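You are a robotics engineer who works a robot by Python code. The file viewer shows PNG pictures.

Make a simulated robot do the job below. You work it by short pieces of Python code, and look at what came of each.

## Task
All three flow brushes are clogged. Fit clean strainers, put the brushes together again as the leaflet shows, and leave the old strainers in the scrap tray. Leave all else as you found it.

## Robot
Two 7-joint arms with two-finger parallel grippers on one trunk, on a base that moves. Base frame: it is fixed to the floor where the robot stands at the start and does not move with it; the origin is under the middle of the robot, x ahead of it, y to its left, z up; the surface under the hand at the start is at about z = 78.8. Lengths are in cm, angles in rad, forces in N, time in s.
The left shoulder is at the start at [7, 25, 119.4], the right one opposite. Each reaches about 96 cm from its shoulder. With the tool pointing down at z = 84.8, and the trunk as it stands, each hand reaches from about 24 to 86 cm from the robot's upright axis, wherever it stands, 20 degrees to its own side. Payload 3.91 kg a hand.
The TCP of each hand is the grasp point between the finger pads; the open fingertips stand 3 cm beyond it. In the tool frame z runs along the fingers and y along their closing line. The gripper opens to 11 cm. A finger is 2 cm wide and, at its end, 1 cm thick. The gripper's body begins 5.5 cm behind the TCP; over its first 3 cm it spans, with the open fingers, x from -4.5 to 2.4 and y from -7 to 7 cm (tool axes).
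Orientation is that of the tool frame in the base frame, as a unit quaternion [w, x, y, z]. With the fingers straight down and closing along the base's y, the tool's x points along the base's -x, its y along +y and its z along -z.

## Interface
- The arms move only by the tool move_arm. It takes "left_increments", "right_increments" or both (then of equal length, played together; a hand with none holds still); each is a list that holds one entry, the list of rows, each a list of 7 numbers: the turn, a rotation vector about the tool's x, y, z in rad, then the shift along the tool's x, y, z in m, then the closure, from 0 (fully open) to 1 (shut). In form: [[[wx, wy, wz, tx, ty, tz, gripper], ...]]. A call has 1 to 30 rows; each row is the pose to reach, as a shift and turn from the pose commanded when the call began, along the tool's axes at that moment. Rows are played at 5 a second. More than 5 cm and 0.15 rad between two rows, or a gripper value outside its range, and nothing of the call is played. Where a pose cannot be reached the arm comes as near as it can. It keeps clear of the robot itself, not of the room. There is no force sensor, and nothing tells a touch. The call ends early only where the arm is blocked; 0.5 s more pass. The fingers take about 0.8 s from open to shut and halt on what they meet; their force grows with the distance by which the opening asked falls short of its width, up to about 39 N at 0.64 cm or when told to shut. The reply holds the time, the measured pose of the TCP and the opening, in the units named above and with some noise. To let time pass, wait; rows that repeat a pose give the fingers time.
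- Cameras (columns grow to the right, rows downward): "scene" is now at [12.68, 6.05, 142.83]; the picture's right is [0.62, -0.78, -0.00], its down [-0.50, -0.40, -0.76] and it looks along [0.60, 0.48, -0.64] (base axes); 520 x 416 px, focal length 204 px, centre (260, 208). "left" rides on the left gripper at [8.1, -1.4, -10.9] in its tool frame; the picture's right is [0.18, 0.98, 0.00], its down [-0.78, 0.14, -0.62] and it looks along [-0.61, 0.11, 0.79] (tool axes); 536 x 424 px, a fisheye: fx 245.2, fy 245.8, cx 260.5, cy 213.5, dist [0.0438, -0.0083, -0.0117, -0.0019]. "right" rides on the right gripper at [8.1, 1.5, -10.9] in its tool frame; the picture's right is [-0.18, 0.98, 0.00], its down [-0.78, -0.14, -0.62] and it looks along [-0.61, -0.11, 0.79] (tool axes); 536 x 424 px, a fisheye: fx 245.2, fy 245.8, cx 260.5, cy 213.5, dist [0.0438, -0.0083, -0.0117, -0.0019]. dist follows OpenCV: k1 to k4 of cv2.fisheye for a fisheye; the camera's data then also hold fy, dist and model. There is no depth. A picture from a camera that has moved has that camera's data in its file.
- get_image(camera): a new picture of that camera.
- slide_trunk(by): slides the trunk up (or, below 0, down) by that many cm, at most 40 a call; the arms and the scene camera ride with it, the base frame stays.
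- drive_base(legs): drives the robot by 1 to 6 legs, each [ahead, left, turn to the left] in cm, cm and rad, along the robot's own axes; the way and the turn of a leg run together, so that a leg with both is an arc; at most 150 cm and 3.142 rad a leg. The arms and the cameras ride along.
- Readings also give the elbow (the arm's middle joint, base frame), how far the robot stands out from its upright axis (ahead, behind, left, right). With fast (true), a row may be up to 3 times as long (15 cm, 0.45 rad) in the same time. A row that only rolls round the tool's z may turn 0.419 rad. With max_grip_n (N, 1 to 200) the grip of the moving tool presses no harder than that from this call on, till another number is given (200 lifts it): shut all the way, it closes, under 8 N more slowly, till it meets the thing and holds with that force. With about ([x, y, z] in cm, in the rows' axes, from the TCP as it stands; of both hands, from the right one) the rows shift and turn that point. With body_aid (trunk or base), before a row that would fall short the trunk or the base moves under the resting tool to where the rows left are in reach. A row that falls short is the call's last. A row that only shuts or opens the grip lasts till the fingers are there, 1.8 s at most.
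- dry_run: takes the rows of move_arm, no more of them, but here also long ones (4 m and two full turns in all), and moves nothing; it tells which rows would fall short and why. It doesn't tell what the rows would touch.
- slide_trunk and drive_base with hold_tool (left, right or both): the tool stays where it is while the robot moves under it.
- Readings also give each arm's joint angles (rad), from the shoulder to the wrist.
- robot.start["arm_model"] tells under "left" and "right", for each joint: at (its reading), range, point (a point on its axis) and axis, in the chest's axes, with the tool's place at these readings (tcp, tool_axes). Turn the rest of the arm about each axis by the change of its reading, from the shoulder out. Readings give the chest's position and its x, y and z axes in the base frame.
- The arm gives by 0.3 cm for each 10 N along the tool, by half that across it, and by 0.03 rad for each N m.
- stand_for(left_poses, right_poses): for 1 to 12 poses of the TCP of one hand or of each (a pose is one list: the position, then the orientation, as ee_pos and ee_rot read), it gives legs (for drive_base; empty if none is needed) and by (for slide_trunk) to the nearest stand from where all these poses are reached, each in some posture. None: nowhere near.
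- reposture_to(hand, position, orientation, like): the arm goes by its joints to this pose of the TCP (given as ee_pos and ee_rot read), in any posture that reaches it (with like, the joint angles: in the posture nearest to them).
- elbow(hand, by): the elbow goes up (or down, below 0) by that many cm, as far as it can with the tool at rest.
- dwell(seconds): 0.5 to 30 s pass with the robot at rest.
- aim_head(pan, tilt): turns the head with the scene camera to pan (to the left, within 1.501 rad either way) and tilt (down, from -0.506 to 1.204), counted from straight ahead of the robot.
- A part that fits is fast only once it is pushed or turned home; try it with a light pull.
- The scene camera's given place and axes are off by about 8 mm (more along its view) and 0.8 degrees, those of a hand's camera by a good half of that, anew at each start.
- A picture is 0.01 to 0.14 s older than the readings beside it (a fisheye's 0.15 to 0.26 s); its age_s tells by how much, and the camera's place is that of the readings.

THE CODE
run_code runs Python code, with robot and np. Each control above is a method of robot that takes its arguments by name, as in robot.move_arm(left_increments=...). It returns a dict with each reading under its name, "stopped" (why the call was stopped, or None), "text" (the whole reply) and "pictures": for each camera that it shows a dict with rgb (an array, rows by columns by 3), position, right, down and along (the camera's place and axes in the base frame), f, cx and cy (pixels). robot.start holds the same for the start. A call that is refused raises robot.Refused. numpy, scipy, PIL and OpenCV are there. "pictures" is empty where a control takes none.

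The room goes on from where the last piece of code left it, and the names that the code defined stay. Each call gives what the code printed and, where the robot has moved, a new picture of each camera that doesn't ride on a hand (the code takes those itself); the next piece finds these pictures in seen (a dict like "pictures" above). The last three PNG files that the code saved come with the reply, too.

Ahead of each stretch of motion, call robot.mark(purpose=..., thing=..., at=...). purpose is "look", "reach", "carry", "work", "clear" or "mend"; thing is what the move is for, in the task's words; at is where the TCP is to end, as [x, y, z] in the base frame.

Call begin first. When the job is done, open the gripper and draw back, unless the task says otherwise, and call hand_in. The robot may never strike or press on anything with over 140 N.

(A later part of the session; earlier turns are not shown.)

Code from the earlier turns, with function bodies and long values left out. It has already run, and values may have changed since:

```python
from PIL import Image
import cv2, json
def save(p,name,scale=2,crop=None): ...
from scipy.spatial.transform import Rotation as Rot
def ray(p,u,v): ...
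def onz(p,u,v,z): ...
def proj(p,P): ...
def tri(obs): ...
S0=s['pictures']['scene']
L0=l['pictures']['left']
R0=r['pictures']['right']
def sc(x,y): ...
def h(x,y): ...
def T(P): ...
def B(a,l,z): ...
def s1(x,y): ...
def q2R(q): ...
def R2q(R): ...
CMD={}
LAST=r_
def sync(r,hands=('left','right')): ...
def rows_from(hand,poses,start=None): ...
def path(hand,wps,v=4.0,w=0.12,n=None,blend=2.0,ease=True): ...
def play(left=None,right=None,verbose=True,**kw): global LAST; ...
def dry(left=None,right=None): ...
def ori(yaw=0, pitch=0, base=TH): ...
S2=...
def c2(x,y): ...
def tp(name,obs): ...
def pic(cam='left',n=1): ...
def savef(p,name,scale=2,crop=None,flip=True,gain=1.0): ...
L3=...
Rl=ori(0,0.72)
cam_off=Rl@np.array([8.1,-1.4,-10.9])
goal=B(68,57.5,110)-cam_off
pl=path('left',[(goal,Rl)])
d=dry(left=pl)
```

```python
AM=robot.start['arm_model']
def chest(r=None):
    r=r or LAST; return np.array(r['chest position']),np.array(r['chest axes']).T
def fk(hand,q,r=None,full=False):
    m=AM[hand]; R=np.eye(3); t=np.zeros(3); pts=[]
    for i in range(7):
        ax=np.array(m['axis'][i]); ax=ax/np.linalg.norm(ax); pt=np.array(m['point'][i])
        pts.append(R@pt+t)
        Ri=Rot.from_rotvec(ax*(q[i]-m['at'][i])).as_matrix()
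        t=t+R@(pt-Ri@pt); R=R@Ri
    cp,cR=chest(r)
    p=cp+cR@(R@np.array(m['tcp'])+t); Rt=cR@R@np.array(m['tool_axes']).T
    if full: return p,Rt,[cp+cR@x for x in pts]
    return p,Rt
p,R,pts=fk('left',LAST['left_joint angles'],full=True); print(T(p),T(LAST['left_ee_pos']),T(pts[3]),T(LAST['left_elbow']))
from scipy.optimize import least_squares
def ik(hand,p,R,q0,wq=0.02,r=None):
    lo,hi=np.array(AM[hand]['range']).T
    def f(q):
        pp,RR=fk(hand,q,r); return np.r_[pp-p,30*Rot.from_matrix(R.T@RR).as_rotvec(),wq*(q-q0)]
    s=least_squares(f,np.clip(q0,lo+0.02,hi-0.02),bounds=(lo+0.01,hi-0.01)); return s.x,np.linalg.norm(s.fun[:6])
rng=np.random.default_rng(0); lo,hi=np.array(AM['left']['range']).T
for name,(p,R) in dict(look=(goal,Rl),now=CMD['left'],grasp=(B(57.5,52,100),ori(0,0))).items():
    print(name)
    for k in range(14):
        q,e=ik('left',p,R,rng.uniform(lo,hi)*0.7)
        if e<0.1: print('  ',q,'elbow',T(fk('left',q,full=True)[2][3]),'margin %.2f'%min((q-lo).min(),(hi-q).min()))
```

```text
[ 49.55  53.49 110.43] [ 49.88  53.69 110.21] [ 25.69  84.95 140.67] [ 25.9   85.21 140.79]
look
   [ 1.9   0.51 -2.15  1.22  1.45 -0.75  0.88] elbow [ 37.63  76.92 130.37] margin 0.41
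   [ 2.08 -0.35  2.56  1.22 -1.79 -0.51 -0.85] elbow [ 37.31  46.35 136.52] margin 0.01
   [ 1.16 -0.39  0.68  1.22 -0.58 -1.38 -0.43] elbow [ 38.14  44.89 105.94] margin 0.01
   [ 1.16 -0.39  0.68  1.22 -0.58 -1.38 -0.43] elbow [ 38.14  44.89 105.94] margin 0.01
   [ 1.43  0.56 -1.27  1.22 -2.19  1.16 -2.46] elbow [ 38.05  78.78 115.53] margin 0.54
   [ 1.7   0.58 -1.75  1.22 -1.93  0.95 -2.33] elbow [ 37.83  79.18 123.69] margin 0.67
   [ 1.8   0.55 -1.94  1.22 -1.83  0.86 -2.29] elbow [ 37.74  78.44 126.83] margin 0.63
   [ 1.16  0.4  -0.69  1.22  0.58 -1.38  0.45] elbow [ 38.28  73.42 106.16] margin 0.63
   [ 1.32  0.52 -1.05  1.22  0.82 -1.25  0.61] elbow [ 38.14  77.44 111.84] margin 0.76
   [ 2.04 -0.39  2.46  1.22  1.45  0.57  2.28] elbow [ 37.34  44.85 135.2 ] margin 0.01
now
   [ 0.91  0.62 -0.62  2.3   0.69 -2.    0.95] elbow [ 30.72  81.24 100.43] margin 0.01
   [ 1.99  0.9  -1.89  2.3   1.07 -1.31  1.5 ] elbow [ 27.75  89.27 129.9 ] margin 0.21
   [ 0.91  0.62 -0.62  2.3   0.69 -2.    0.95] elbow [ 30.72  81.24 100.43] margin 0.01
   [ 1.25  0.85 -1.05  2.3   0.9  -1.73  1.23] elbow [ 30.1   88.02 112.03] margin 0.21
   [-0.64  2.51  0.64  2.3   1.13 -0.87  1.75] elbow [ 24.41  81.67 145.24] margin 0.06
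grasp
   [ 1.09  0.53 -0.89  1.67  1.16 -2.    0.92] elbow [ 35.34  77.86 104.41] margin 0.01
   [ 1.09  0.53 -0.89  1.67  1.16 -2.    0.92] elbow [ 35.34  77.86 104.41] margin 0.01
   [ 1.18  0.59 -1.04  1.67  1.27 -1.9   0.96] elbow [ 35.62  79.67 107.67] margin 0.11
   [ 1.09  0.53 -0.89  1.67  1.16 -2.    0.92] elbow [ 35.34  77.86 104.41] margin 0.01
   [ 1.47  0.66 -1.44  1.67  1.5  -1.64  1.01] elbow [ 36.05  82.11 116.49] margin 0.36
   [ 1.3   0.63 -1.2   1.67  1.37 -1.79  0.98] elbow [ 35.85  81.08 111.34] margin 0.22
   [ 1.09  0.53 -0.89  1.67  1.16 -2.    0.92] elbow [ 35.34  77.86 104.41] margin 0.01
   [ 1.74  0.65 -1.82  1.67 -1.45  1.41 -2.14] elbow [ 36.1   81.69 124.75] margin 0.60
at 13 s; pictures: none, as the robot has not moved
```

```python
qn=np.array(LAST['left_joint angles'])
def simj(qa,qb,hand='left',n=10):
    for t in np.linspace(0,1,n+1):
        p,R,pts=fk(hand,qa+(qb-qa)*t,full=True)
        print('%.1f'%t,'tcp',T(p),'tip',T(p+3*R[:,2]),'cam',T(p+R@np.array([8.1,-1.4,-10.9])),'elbow',T(pts[3]))
for tgt,Rt in ((goal,Rl),(B(55,58,116),ori(0,0.7))):
    qb,e=ik('left',tgt,Rt,np.array([1.9,0.6,-2.0,1.5,1.2,-0.9,1.0])); print(qb,e); simj(qn,qb)
    qb,e=ik('left',tgt,Rt,np.array([1.2,0.6,-0.9,1.5,0.8,-1.3,0.7])); print(qb,e); simj(qn,qb)
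```

```text
[ 1.81  0.55 -1.96  1.22  1.33 -0.85  0.85] 1.3010047504450437e-05
0.0 tcp [ 49.55  53.49 110.43] tip [ 51.5   53.49 108.15] cam [ 36.31  52.09 113.44] elbow [ 25.69  84.95 140.67]
0.1 tcp [ 53.48  67.74 114.78] tip [ 55.54  68.28 112.66] cam [ 40.97  62.67 116.78] elbow [ 17.2   90.43 140.55]
0.2 tcp [ 53.45  80.73 116.03] tip [ 55.44  81.54 113.94] cam [ 42.34  73.07 118.1 ] elbow [ 10.02  94.75 136.86]
0.3 tcp [ 52.16  90.04 113.  ] tip [ 54.06  90.85 110.82] cam [ 42.32  81.12 116.14] elbow [  5.56  97.68 130.54]
0.4 tcp [ 52.31  94.12 106.79] tip [ 54.14  94.68 104.48] cam [ 43.07  85.21 111.46] elbow [  4.7   99.08 123.12]
0.5 tcp [55.16 92.64 99.91] tip [56.96 92.82 97.51] cam [ 45.77  84.79 105.95] elbow [  7.52  98.9  116.32]
0.6 tcp [60.26 86.64 94.82] tip [62.   86.41 92.39] cam [ 50.2   80.43 101.64] elbow [ 13.34  97.18 111.74]
0.7 tcp [66.2  78.12 92.91] tip [67.88 77.6  90.47] cam [55.27 73.67 99.76] elbow [ 20.86  94.04 110.48]
0.8 tcp [71.83 69.45 94.33] tip [73.46 68.86 91.88] cam [ 60.02  66.51 100.52] elbow [ 28.45  89.69 112.96]
0.9 tcp [76.81 62.69 98.93] tip [78.53 62.28 96.5 ] cam [ 64.21  60.76 103.8 ] elbow [ 34.5   84.36 118.87]
1.0 tcp [ 81.28  58.9  107.15] tip [ 83.26  58.9  104.89] cam [ 68.   57.5 110. ] elbow [ 37.72  78.31 127.21]
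[ 1.28  0.5  -0.96  1.22  0.77 -1.28  0.57] 9.006803708037634e-06
0.0 tcp [ 49.55  53.49 110.43] tip [ 51.5   53.49 108.15] cam [ 36.31  52.09 113.44] elbow [ 25.69  84.95 140.67]
0.1 tcp [ 54.37  66.1  116.52] tip [ 56.57  66.61 114.54] cam [ 41.5   61.66 117.59] elbow [ 18.18  90.45 139.83]
0.2 tcp [ 55.33  78.77 120.1 ] tip [ 57.55  79.69 118.31] cam [ 43.59  71.81 120.21] elbow [ 11.66  94.76 136.09]
0.3 tcp [ 54.3   89.59 119.86] tip [ 56.42  90.75 118.08] cam [ 43.83  80.83 120.03] elbow [  7.17  97.68 130.08]
0.4 tcp [ 53.54  96.93 115.94] tip [ 55.54  98.13 114.05] cam [ 43.98  87.24 116.97] elbow [  5.47  99.08 122.78]
0.5 tcp [ 54.79  99.76 109.82] tip [ 56.71 100.81 107.77] cam [ 45.49  90.02 112.09] elbow [  6.81  98.88 115.4 ]
0.6 tcp [ 58.68  97.81 103.7 ] tip [ 60.55  98.59 101.49] cam [ 48.98  88.84 107.12] elbow [ 10.99  97.1  109.17]
0.7 tcp [64.64 91.56 99.59] tip [66.5  92.02 97.28] cam [ 54.05  84.02 103.74] elbow [ 17.32  93.81 105.11]
0.8 tcp [71.33 82.08 98.76] tip [73.18 82.25 96.41] cam [ 59.65  76.44 103.04] elbow [ 24.76  89.17 103.9 ]
0.9 tcp [ 77.24  70.74 101.45] tip [79.12 70.75 99.12] cam [ 64.6   67.23 105.25] elbow [ 32.11  83.37 105.76]
1.0 tcp [ 81.28  58.9  107.15] tip [ 83.26  58.9  104.89] cam [ 68.   57.5 110. ] elbow [ 38.18  76.67 110.38]
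[ 2.16  0.94 -1.96  2.13  1.25 -1.21  1.27] 1.5111548467401997e-05
0.0 tcp [ 49.55  53.49 110.43] tip [ 51.5   53.49 108.15] cam [ 36.31  52.09 113.44] elbow [ 25.69  84.95 140.67]
0.1 tcp [ 50.67  65.37 114.9 ] tip [ 52.74  65.91 112.8 ] cam [ 37.95  60.75 116.73] elbow [ 17.    89.43 142.09]
0.2 tcp [ 49.05  75.06 117.18] tip [ 51.09  75.91 115.15] cam [ 37.42  68.07 118.71] elbow [  9.27  93.21 139.95]
0.3 tcp [ 46.86  81.31 116.59] tip [ 48.83  82.19 114.5 ] cam [ 36.21  73.05 118.73] elbow [  3.9   96.15 135.09]
0.4 tcp [ 45.94  83.51 114.03] tip [ 47.88  84.19 111.85] cam [ 35.67  75.12 117.29] elbow [  1.77  98.14 128.91]
0.5 tcp [ 46.91  81.82 111.21] tip [ 48.86  82.13 108.95] cam [ 36.37  74.29 115.53] elbow [  3.04  99.11 123.04]
0.6 tcp [ 49.19  77.08 109.56] tip [ 51.13  77.01 107.27] cam [ 37.95  71.12 114.51] elbow [  7.14  99.07 119.01]
0.7 tcp [ 51.62  70.73 109.6 ] tip [ 53.52  70.35 107.31] cam [ 39.63  66.57 114.62] elbow [ 12.87  98.07 117.89]
0.8 tcp [ 53.37  64.42 110.99] tip [ 55.22  63.91 108.68] cam [ 40.8   61.88 115.65] elbow [ 18.71  96.19 120.14]
0.9 tcp [ 54.35  59.77 113.14] tip [ 56.2   59.38 110.8 ] cam [ 41.4   58.23 117.17] elbow [ 23.1   93.55 125.5 ]
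1.0 tcp [ 55.  58. 116.] tip [ 56.93  58.   113.71] cam [ 41.78  56.6  119.12] elbow [ 24.76  90.28 133.05]
[ 1.25  0.83 -0.84  2.13  0.97 -1.77  0.99] 1.4642877586705786e-05
0.0 tcp [ 49.55  53.49 110.43] tip [ 51.5   53.49 108.15] cam [ 36.31  52.09 113.44] elbow [ 25.69  84.95 140.67]
0.1 tcp [ 51.07  63.61 114.82] tip [ 53.18  64.12 112.75] cam [ 38.14  59.52 116.43] elbow [ 18.79  89.58 140.68]
0.2 tcp [ 50.29  72.43 117.54] tip [ 52.39  73.31 115.58] cam [ 38.2   66.16 118.44] elbow [ 12.58  93.43 138.28]
0.3 tcp [ 48.53  79.15 118.08] tip [ 50.54  80.23 116.13] cam [ 37.36  71.35 119.01] elbow [  7.87  96.37 133.88]
0.4 tcp [ 47.05  83.22 116.74] tip [ 48.96  84.34 114.71] cam [ 36.56  74.62 118.27] elbow [  5.28  98.29 128.16]
0.5 tcp [ 46.7   84.41 114.36] tip [ 48.54  85.4  112.21] cam [ 36.43  75.75 116.79] elbow [  5.14  99.15 121.98]
0.6 tcp [ 47.74  82.78 112.04] tip [ 49.55  83.54 109.77] cam [ 37.2   74.76 115.34] elbow [  7.43  98.9  116.27]
0.7 tcp [ 49.82  78.7  110.73] tip [ 51.64  79.19 108.39] cam [ 38.64  71.9  114.62] elbow [ 11.83  97.57 111.89]
0.8 tcp [ 52.23  72.73 111.  ] tip [ 54.06  72.97 108.63] cam [ 40.26  67.57 115.04] elbow [ 17.7   95.2  109.51]
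0.9 tcp [ 54.16  65.59 112.88] tip [ 56.03  65.65 110.53] cam [ 41.46  62.3  116.64] elbow [ 24.22  91.86 109.54]
1.0 tcp [ 55.  58. 116.] tip [ 56.93  58.   113.71] cam [ 41.78  56.6  119.12] elbow [ 30.48  87.67 112.06]
at 13 s; pictures: none, as the robot has not moved
```

```python
tgt=B(60,66,118); Rt=ori(0,0.72)
qb,e=ik('left',tgt,Rt,np.array([2.0,0.9,-1.8,2.0,1.25,-1.2,1.2])); print(qb,e); simj(qn,qb)
robot.mark(purpose='look',thing='leaflet',at=list(goal))
try:
    r_=robot.reposture_to(hand='left',position=list(map(float,tgt)),orientation=R2q(Rt),like=list(map(float,qb))); print(r_['text']); LAST=r_; sync(r_,['left'])
    pl=path('left',[(goal,Rl)]); d=dry(left=pl)
    if 'short' not in d['text']:
        play(left=pl)
        L4=pic('left',8); savef(L4,'l.png',2.5)
except robot.Refused as e: print('refused',e)
```

```text
[ 2.04  1.07 -1.81  1.96  1.27 -1.2   0.97] 6.303415550563593e-06
0.0 tcp [ 49.55  53.49 110.43] tip [ 51.5   53.49 108.15] cam [ 36.31  52.09 113.44] elbow [ 25.69  84.95 140.67]
0.1 tcp [ 51.33  65.11 115.27] tip [ 53.42  65.66 113.19] cam [ 38.52  60.71 116.97] elbow [ 17.44  89.08 142.29]
0.2 tcp [ 50.27  75.22 118.3 ] tip [ 52.33  76.11 116.31] cam [ 38.43  68.52 119.47] elbow [  9.92  92.64 140.68]
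0.3 tcp [ 48.21  82.63 118.59] tip [ 50.2   83.63 116.58] cam [ 37.33  74.53 120.08] elbow [  4.34  95.51 136.53]
0.4 tcp [ 46.98  86.64 116.61] tip [ 48.92  87.52 114.51] cam [ 36.58  78.1  118.97] elbow [  1.53  97.59 130.93]
0.5 tcp [ 47.56  87.09 113.74] tip [ 49.51  87.7  111.54] cam [ 37.04  79.05 117.07] elbow [  1.74  98.83 125.23]
0.6 tcp [ 49.87  84.44 111.48] tip [ 51.83  84.72 109.23] cam [ 38.75  77.62 115.5 ] elbow [  4.66  99.22 120.76]
0.7 tcp [ 53.05  79.68 110.8 ] tip [ 55.    79.64 108.52] cam [ 41.15  74.49 115.03] elbow [  9.44  98.78 118.58]
0.8 tcp [ 56.1   74.11 111.86] tip [ 58.04  73.88 109.58] cam [ 43.54  70.6  115.88] elbow [ 14.88  97.56 119.26]
0.9 tcp [ 58.45  69.13 114.36] tip [ 60.38  68.91 112.07] cam [ 45.44  66.99 117.88] elbow [ 19.63  95.65 122.85]
1.0 tcp [ 60.  66. 118.] tip [ 61.98  66.   115.74] cam [ 46.72  64.6  120.85] elbow [ 22.51  93.16 128.82]
time_s: 19.9
left_ee_pos: [34.58, 82.21, 117.95]
left_ee_rot: [0.345, -0.159, 0.923, 0.061]
left_finger_gap: 10.99
left_joint angles: [1.986, 1.073, -1.73, 1.97, 1.251, -1.246, 0.969]
left_elbow: [-9.39, 95.89, 127.72]
right_ee_pos: [28.71, 20.85, 105.0]
right_ee_rot: [-0.001, -0.165, 0.986, -0.001]
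right_finger_gap: 11.01
right_joint angles: [1.438, 1.073, -1.264, 2.421, -1.47, 1.745, -1.796]
right_elbow: [30.17, -15.6, 117.56]
trunk travel left (down, up): [-63.1, 30.9]
robot x, y, heading: [-15.32, 31.15, 0.336]
stands out: [66.3, 29.0, 66.9, 66.6]
chest position: [-14.79, 31.37, 119.58]
chest axes: [[0.9451, 0.3268, -0.0032], [-0.3268, 0.9451, -0.0001], [0.003, 0.0012, 1.0]]
head pan, tilt: [0.248, 0.721]
every row is in reach
left t 22.4 T [ 81.39  58.88 107.2 ] err [ 0.12 -0.02  0.05] rot err [ 3. -3. -3.] gap 10.99 q [1.712, 0.59, -1.766, 1.251, 1.203, -0.949, 0.84]
at 22 s; pictures: scene, l.png
```

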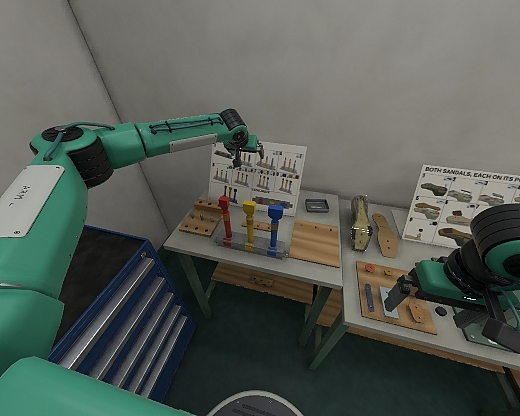

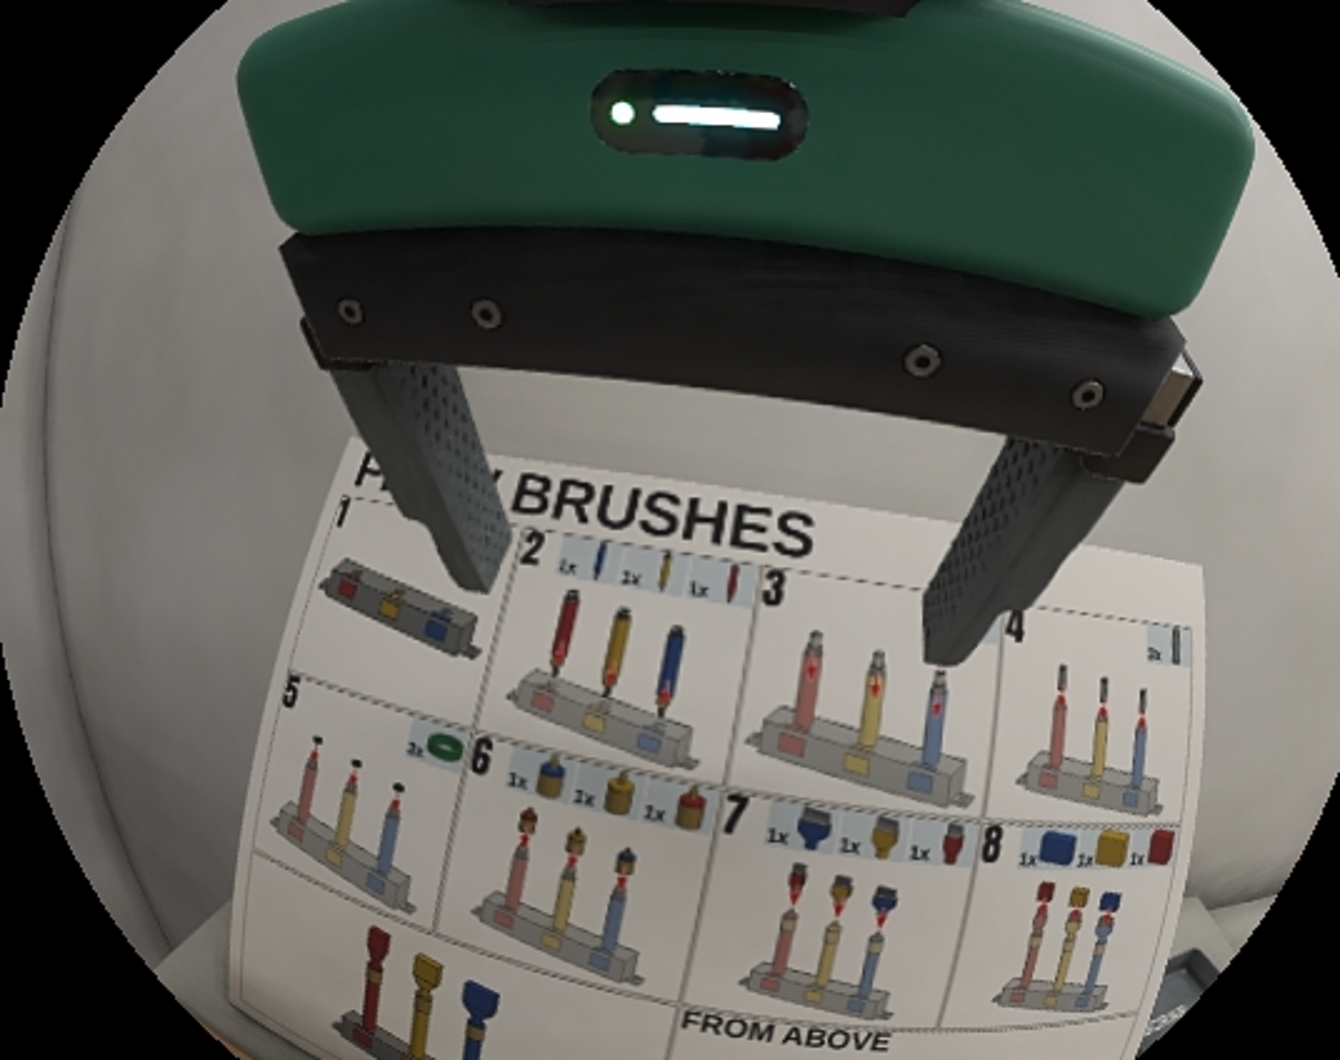

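```python
def f25(x,y,s=2.5): return (535.5-x/s,423.5-y/s)
TLp=tp('TL',[(L3,*f25(503,441)),(L4,*f25(351,437))])
TRp=tp('TR',[(L3,*f25(936,499)),(L4,*f25(1204,566))])
BLp=tp('row2 bottom left',[(L3,*f25(455,647)),(L4,*f25(253,851))])
def rect(p,O,U,V,ur,vr,ppc):
    us=np.arange(ur[0],ur[1],1/ppc); vs=np.arange(vr[0],vr[1],1/ppc)
    P=O+us[None,:,None]*U+vs[:,None,None]*V; uv=proj(p,P).astype(np.float32)
    return cv2.remap(np.asarray(p['rgb'],np.float32),uv[...,0],uv[...,1],cv2.INTER_CUBIC)
U=TRp-TLp; U/=np.linalg.norm(U); V=BLp-TLp; V-=U*(V@U); V/=np.linalg.norm(V); print(T(U),T(V))
def sv(a,name,g=1.0): Image.fromarray(np.clip(a*g,0,255).astype(np.uint8)).save(name)
def sharp(a,s,k=1.0): return a+k*(a-cv2.GaussianBlur(a,(0,0),s))
sv(sharp(rect(L4,TLp,U,V,(0,22),(2,24),60),6),'a.png',1.3)
sv(sharp(rect(L4,TLp,U,V,(20,43),(2,24),60),6),'b.png',1.3)
sv(sharp(rect(L3,TLp,U,V,(0,43),(0,34),32),5),'c.png',1.3)
```

```text
TL [ 94.07  78.31 106.82] [0.08 0.08]
TR [ 92.62  35.83 106.91] [0.11 0.11]
row2 bottom left [83.35 77.49 88.83] [0.1 0.1]
[-0.03 -1.    0.  ] [-0.51  0.02 -0.86]
at 22 s; pictures: a.png, b.png, c.png
```

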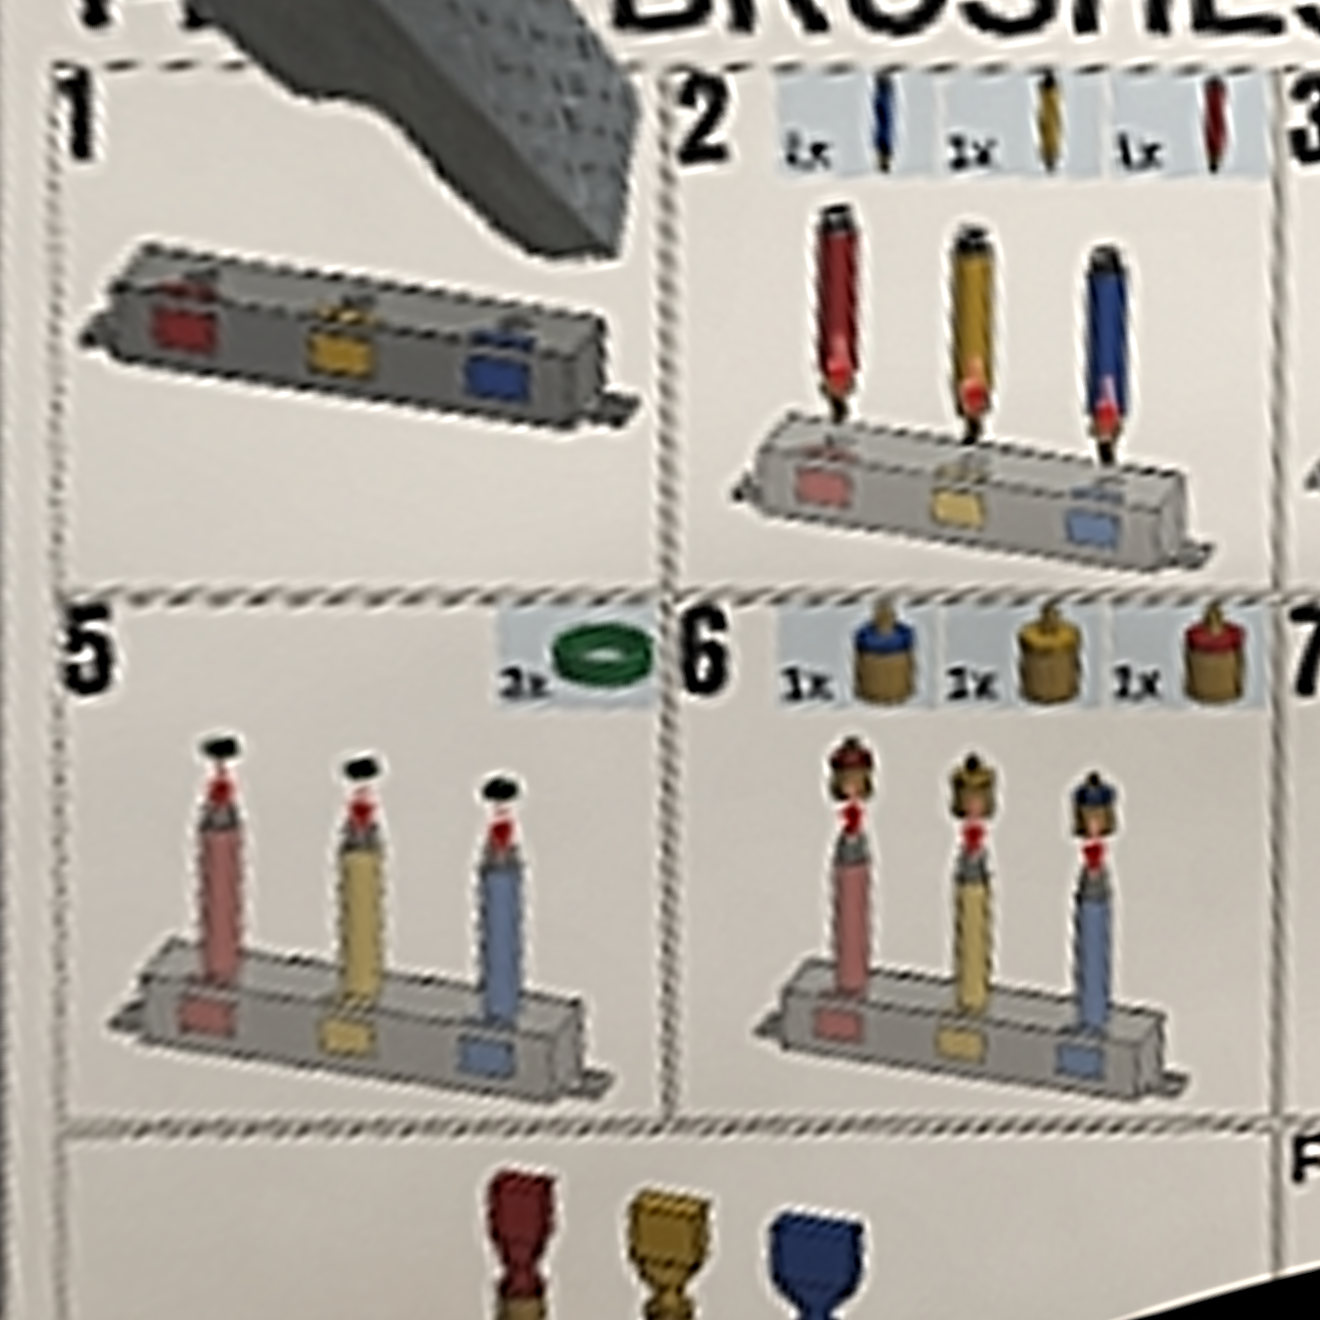

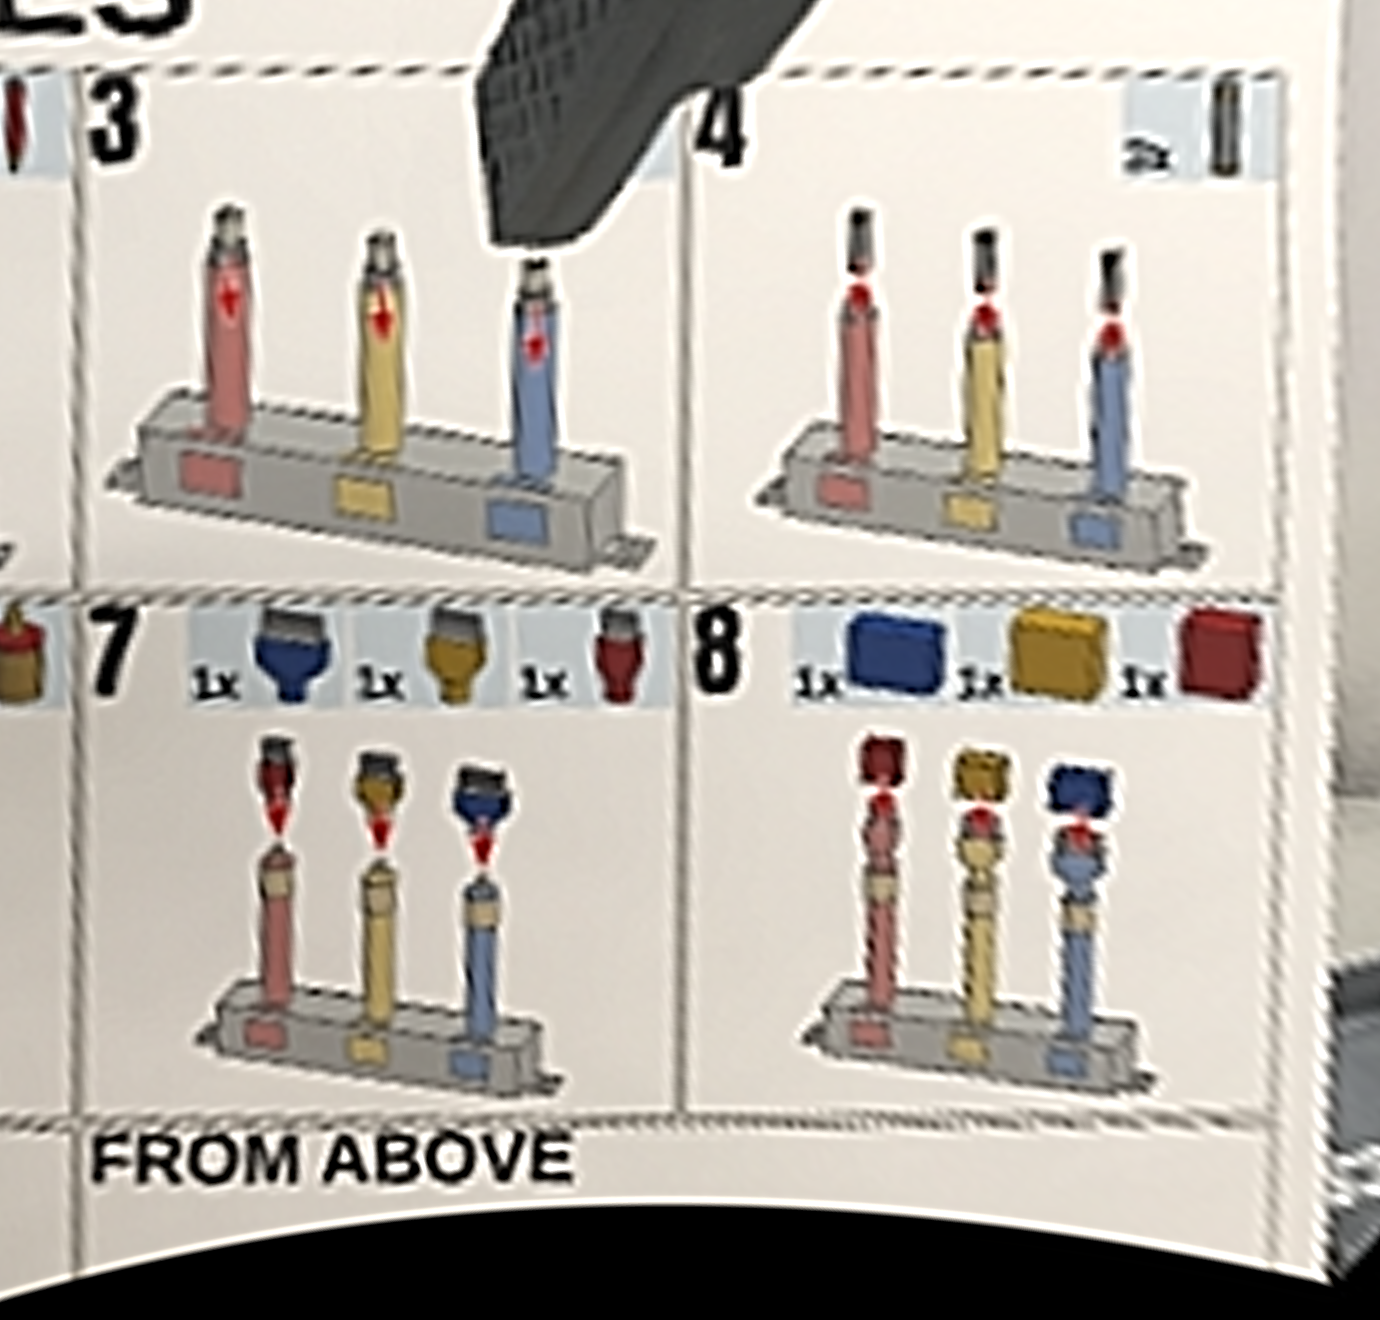

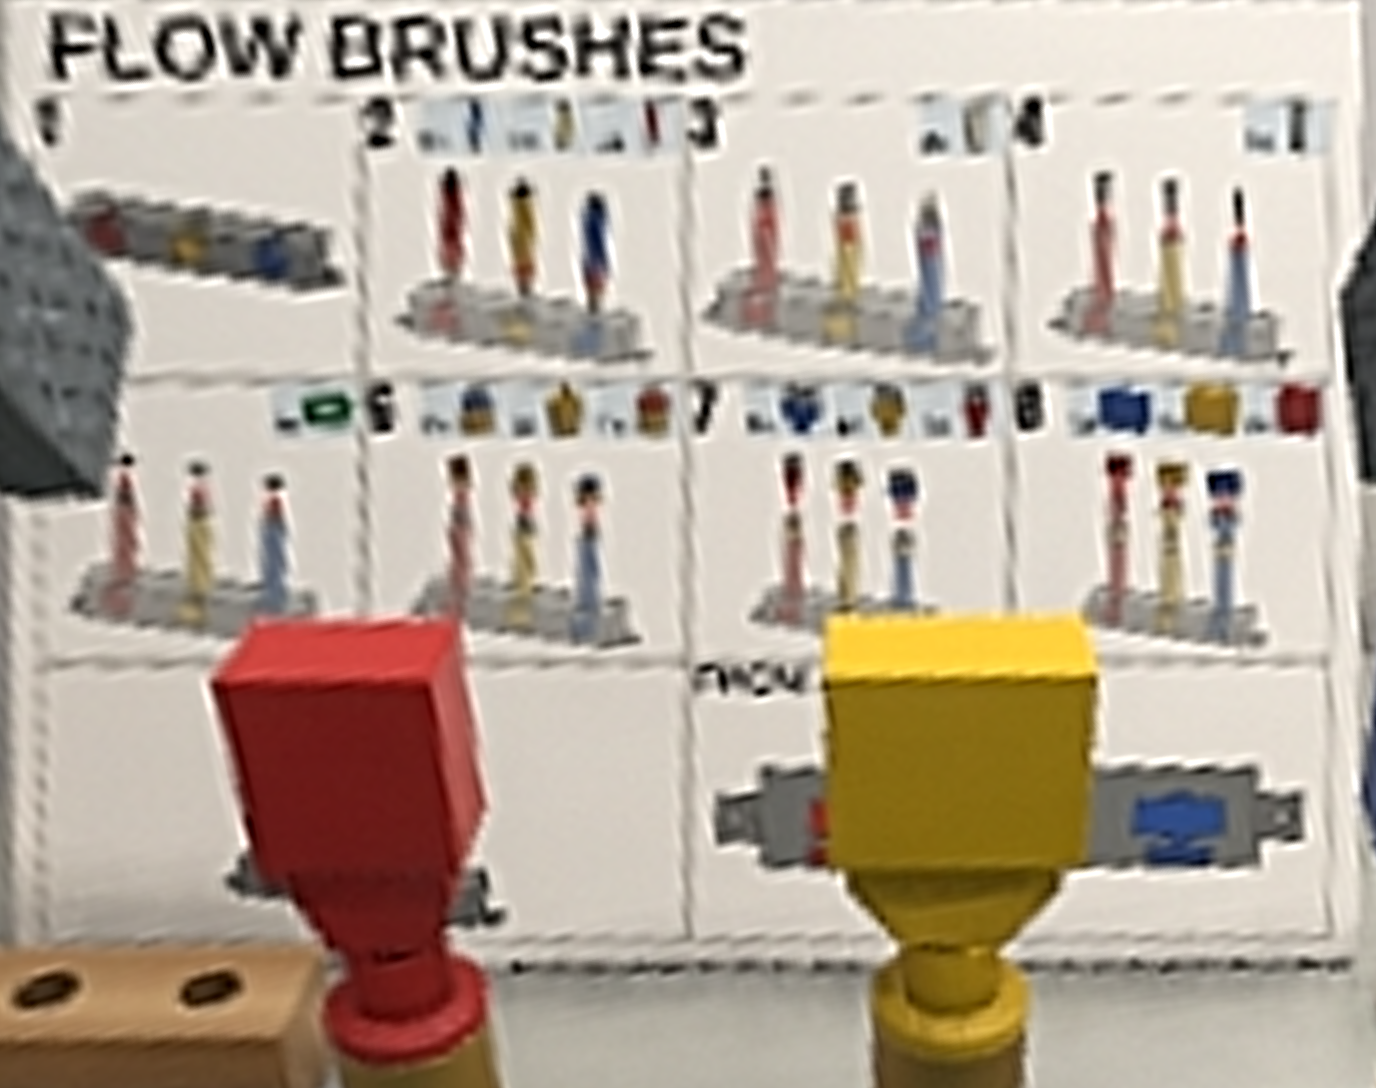

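```python
def zoomf(p,name,box,scale,g=1.2,k=0.6):
    # box in upright (flipped) pixel coordinates
    a=np.asarray(p['rgb'],np.float32)[::-1,::-1][box[1]:box[3],box[0]:box[2]]
    a=cv2.resize(a,None,fx=scale,fy=scale,interpolation=cv2.INTER_CUBIC)
    sv(sharp(a,scale,k),name,g)
zoomf(L3,'a.png',(85,270,235,390),9)
zoomf(L3,'b.png',(190,250,450,424),5.5)
zoomf(L0,'c.png',(165,240,240,285),14,2.0)
```

```text
at 22 s; pictures: a.png, b.png, c.png
```

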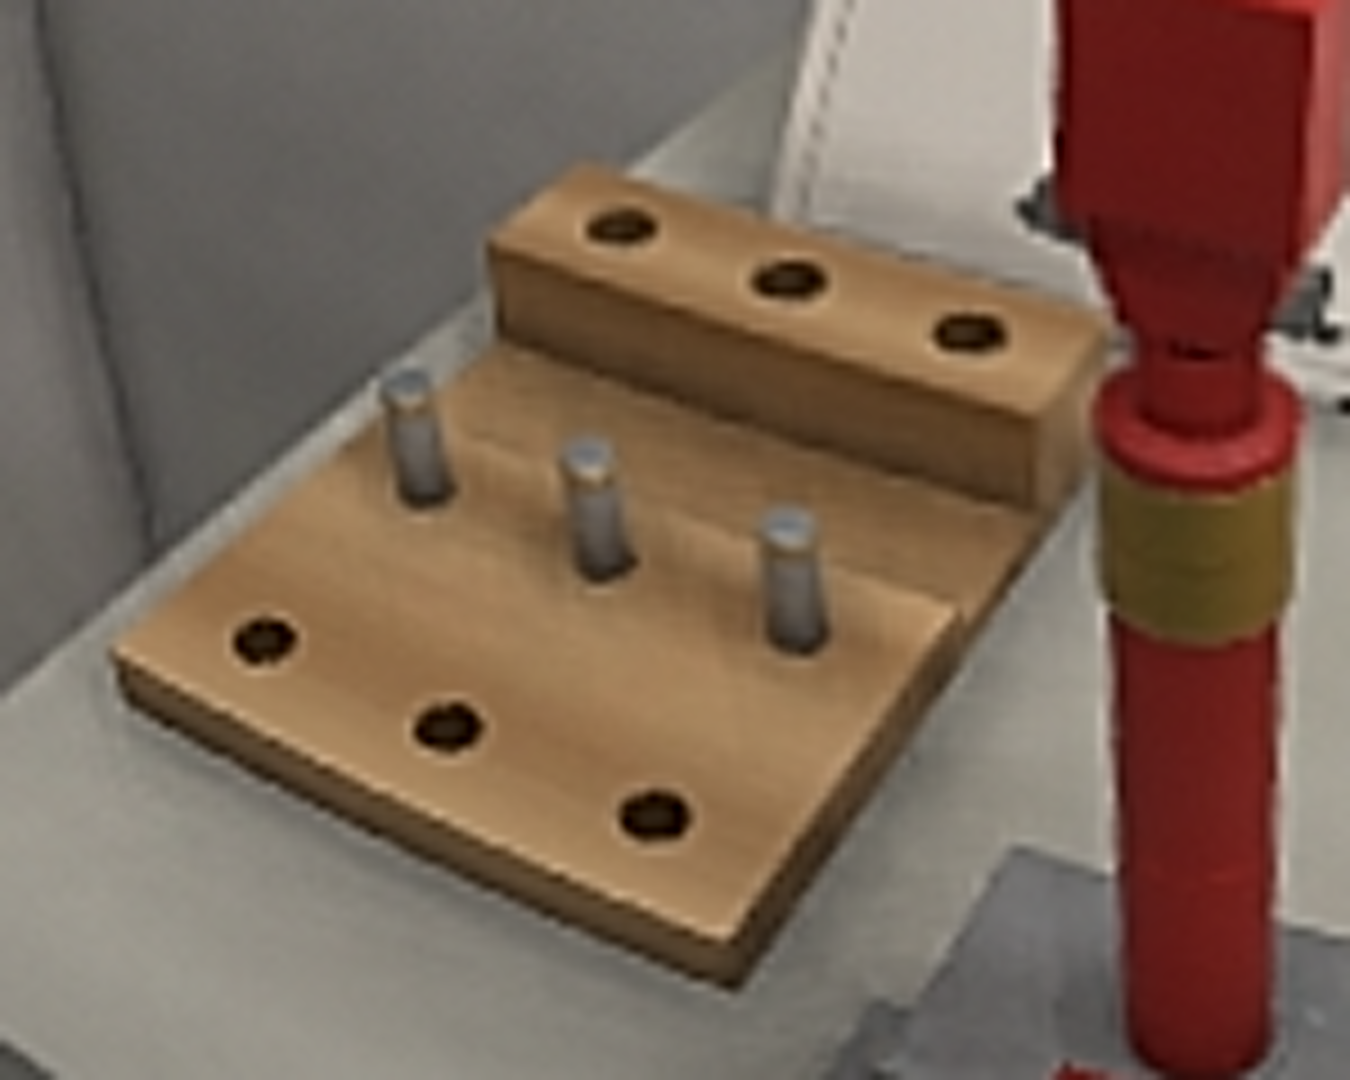

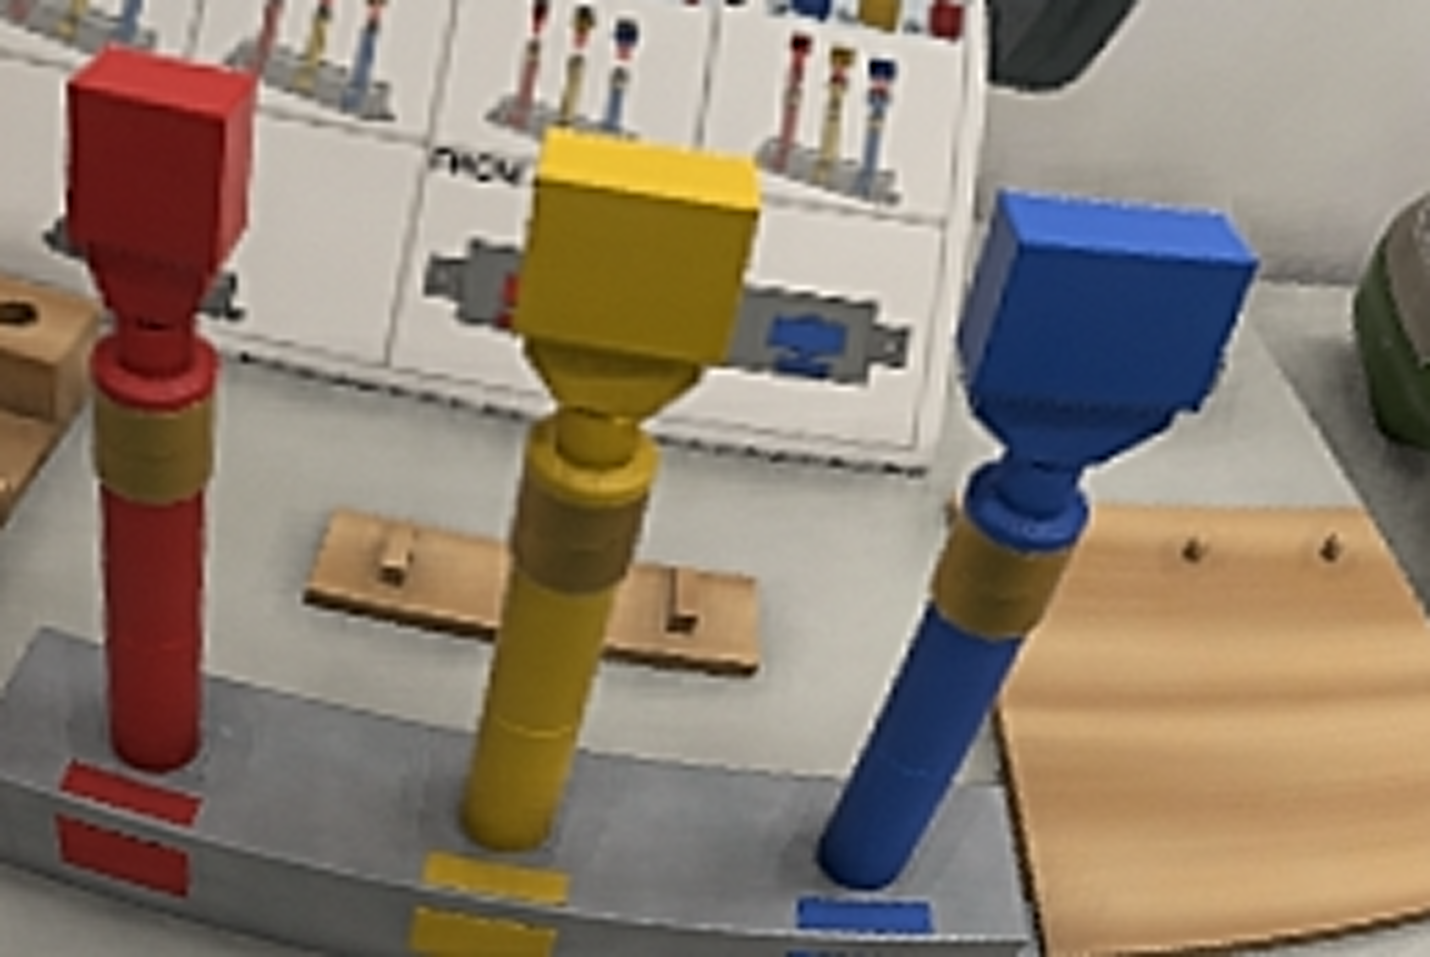

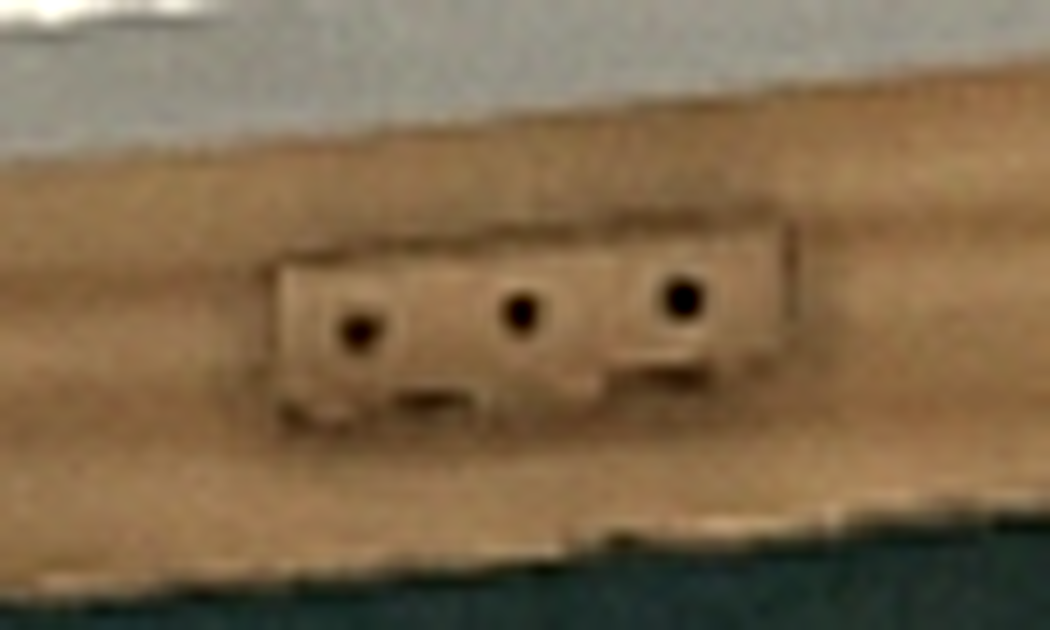

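```python
def toolpose(r,hand='left'): return np.array(r[hand+'_ee_pos'],float),q2R(r[hand+'_ee_rot'])
g=robot.get_image(camera='left'); print(g.keys())
pp,RR=toolpose(LAST); pc=g['pictures']['left']
print('cam in tool',RR.T@(pc['position']-pp)); print(np.round(RR.T@np.array([pc['right'],pc['down'],pc['along']]).T,4).tolist())
def up(p,P):
    uv=proj(p,P); return np.stack([535-uv[...,0],423-uv[...,1]],-1)
def overlay(p,name,box,scale,lines=(),pts=(),g=1.3,k=0.5,grid=0):
    a=np.asarray(p['rgb'],np.float32)[::-1,::-1][box[1]:box[3],box[0]:box[2]]
    a=cv2.resize(a,None,fx=scale,fy=scale,interpolation=cv2.INTER_CUBIC)
    a=np.ascontiguousarray(np.clip(sharp(a,scale,k)*g,0,255).astype(np.uint8))
    cols=[(0,255,255),(255,0,255),(0,255,0),(255,255,255),(255,128,0)]
    def px(P): return (up(p,np.asarray(P,float))-np.array(box[:2])+0.5)*scale-0.5
    for i,L in enumerate(lines):
        c=cols[0]
        if isinstance(L,tuple): L,c=L[0],cols[L[1]]
        cv2.polylines(a,[np.round(px(L)*16).astype(np.int32)],False,c,1,cv2.LINE_AA,4)
    for P in pts:
        x,y=px(P); cv2.drawMarker(a,(int(round(x)),int(round(y))),cols[1],cv2.MARKER_CROSS,9,1)
    Image.fromarray(a).save(name)
def fing(pp,RR,gap):
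    out=[]
    for sgn in (1,-1):
        y=sgn*gap/2
        out.append(np.array([[1,y,-3],[1,y,3],[-1,y,3],[-1,y,-3]])@RR.T+pp)
        out.append(np.array([[1,y,3],[1,y+sgn,3]])@RR.T+pp)
    return out
overlay(L4,'a.png',(120,130,230,250),10,fing(pp,RR,10.99),g=2.0)
overlay(L4,'b.png',(350,160,470,280),10,fing(pp,RR,10.99),g=2.0)
```

```text
dict_keys(['stopped', 'text', 'taken', 'pictures'])
cam in tool [  8.25  -1.26 -11.14]
[[0.1761, -0.7778, -0.6033], [0.9844, 0.1388, 0.1084], [-0.0006, -0.613, 0.7901]]
at 22 s; pictures: a.png, b.png
```

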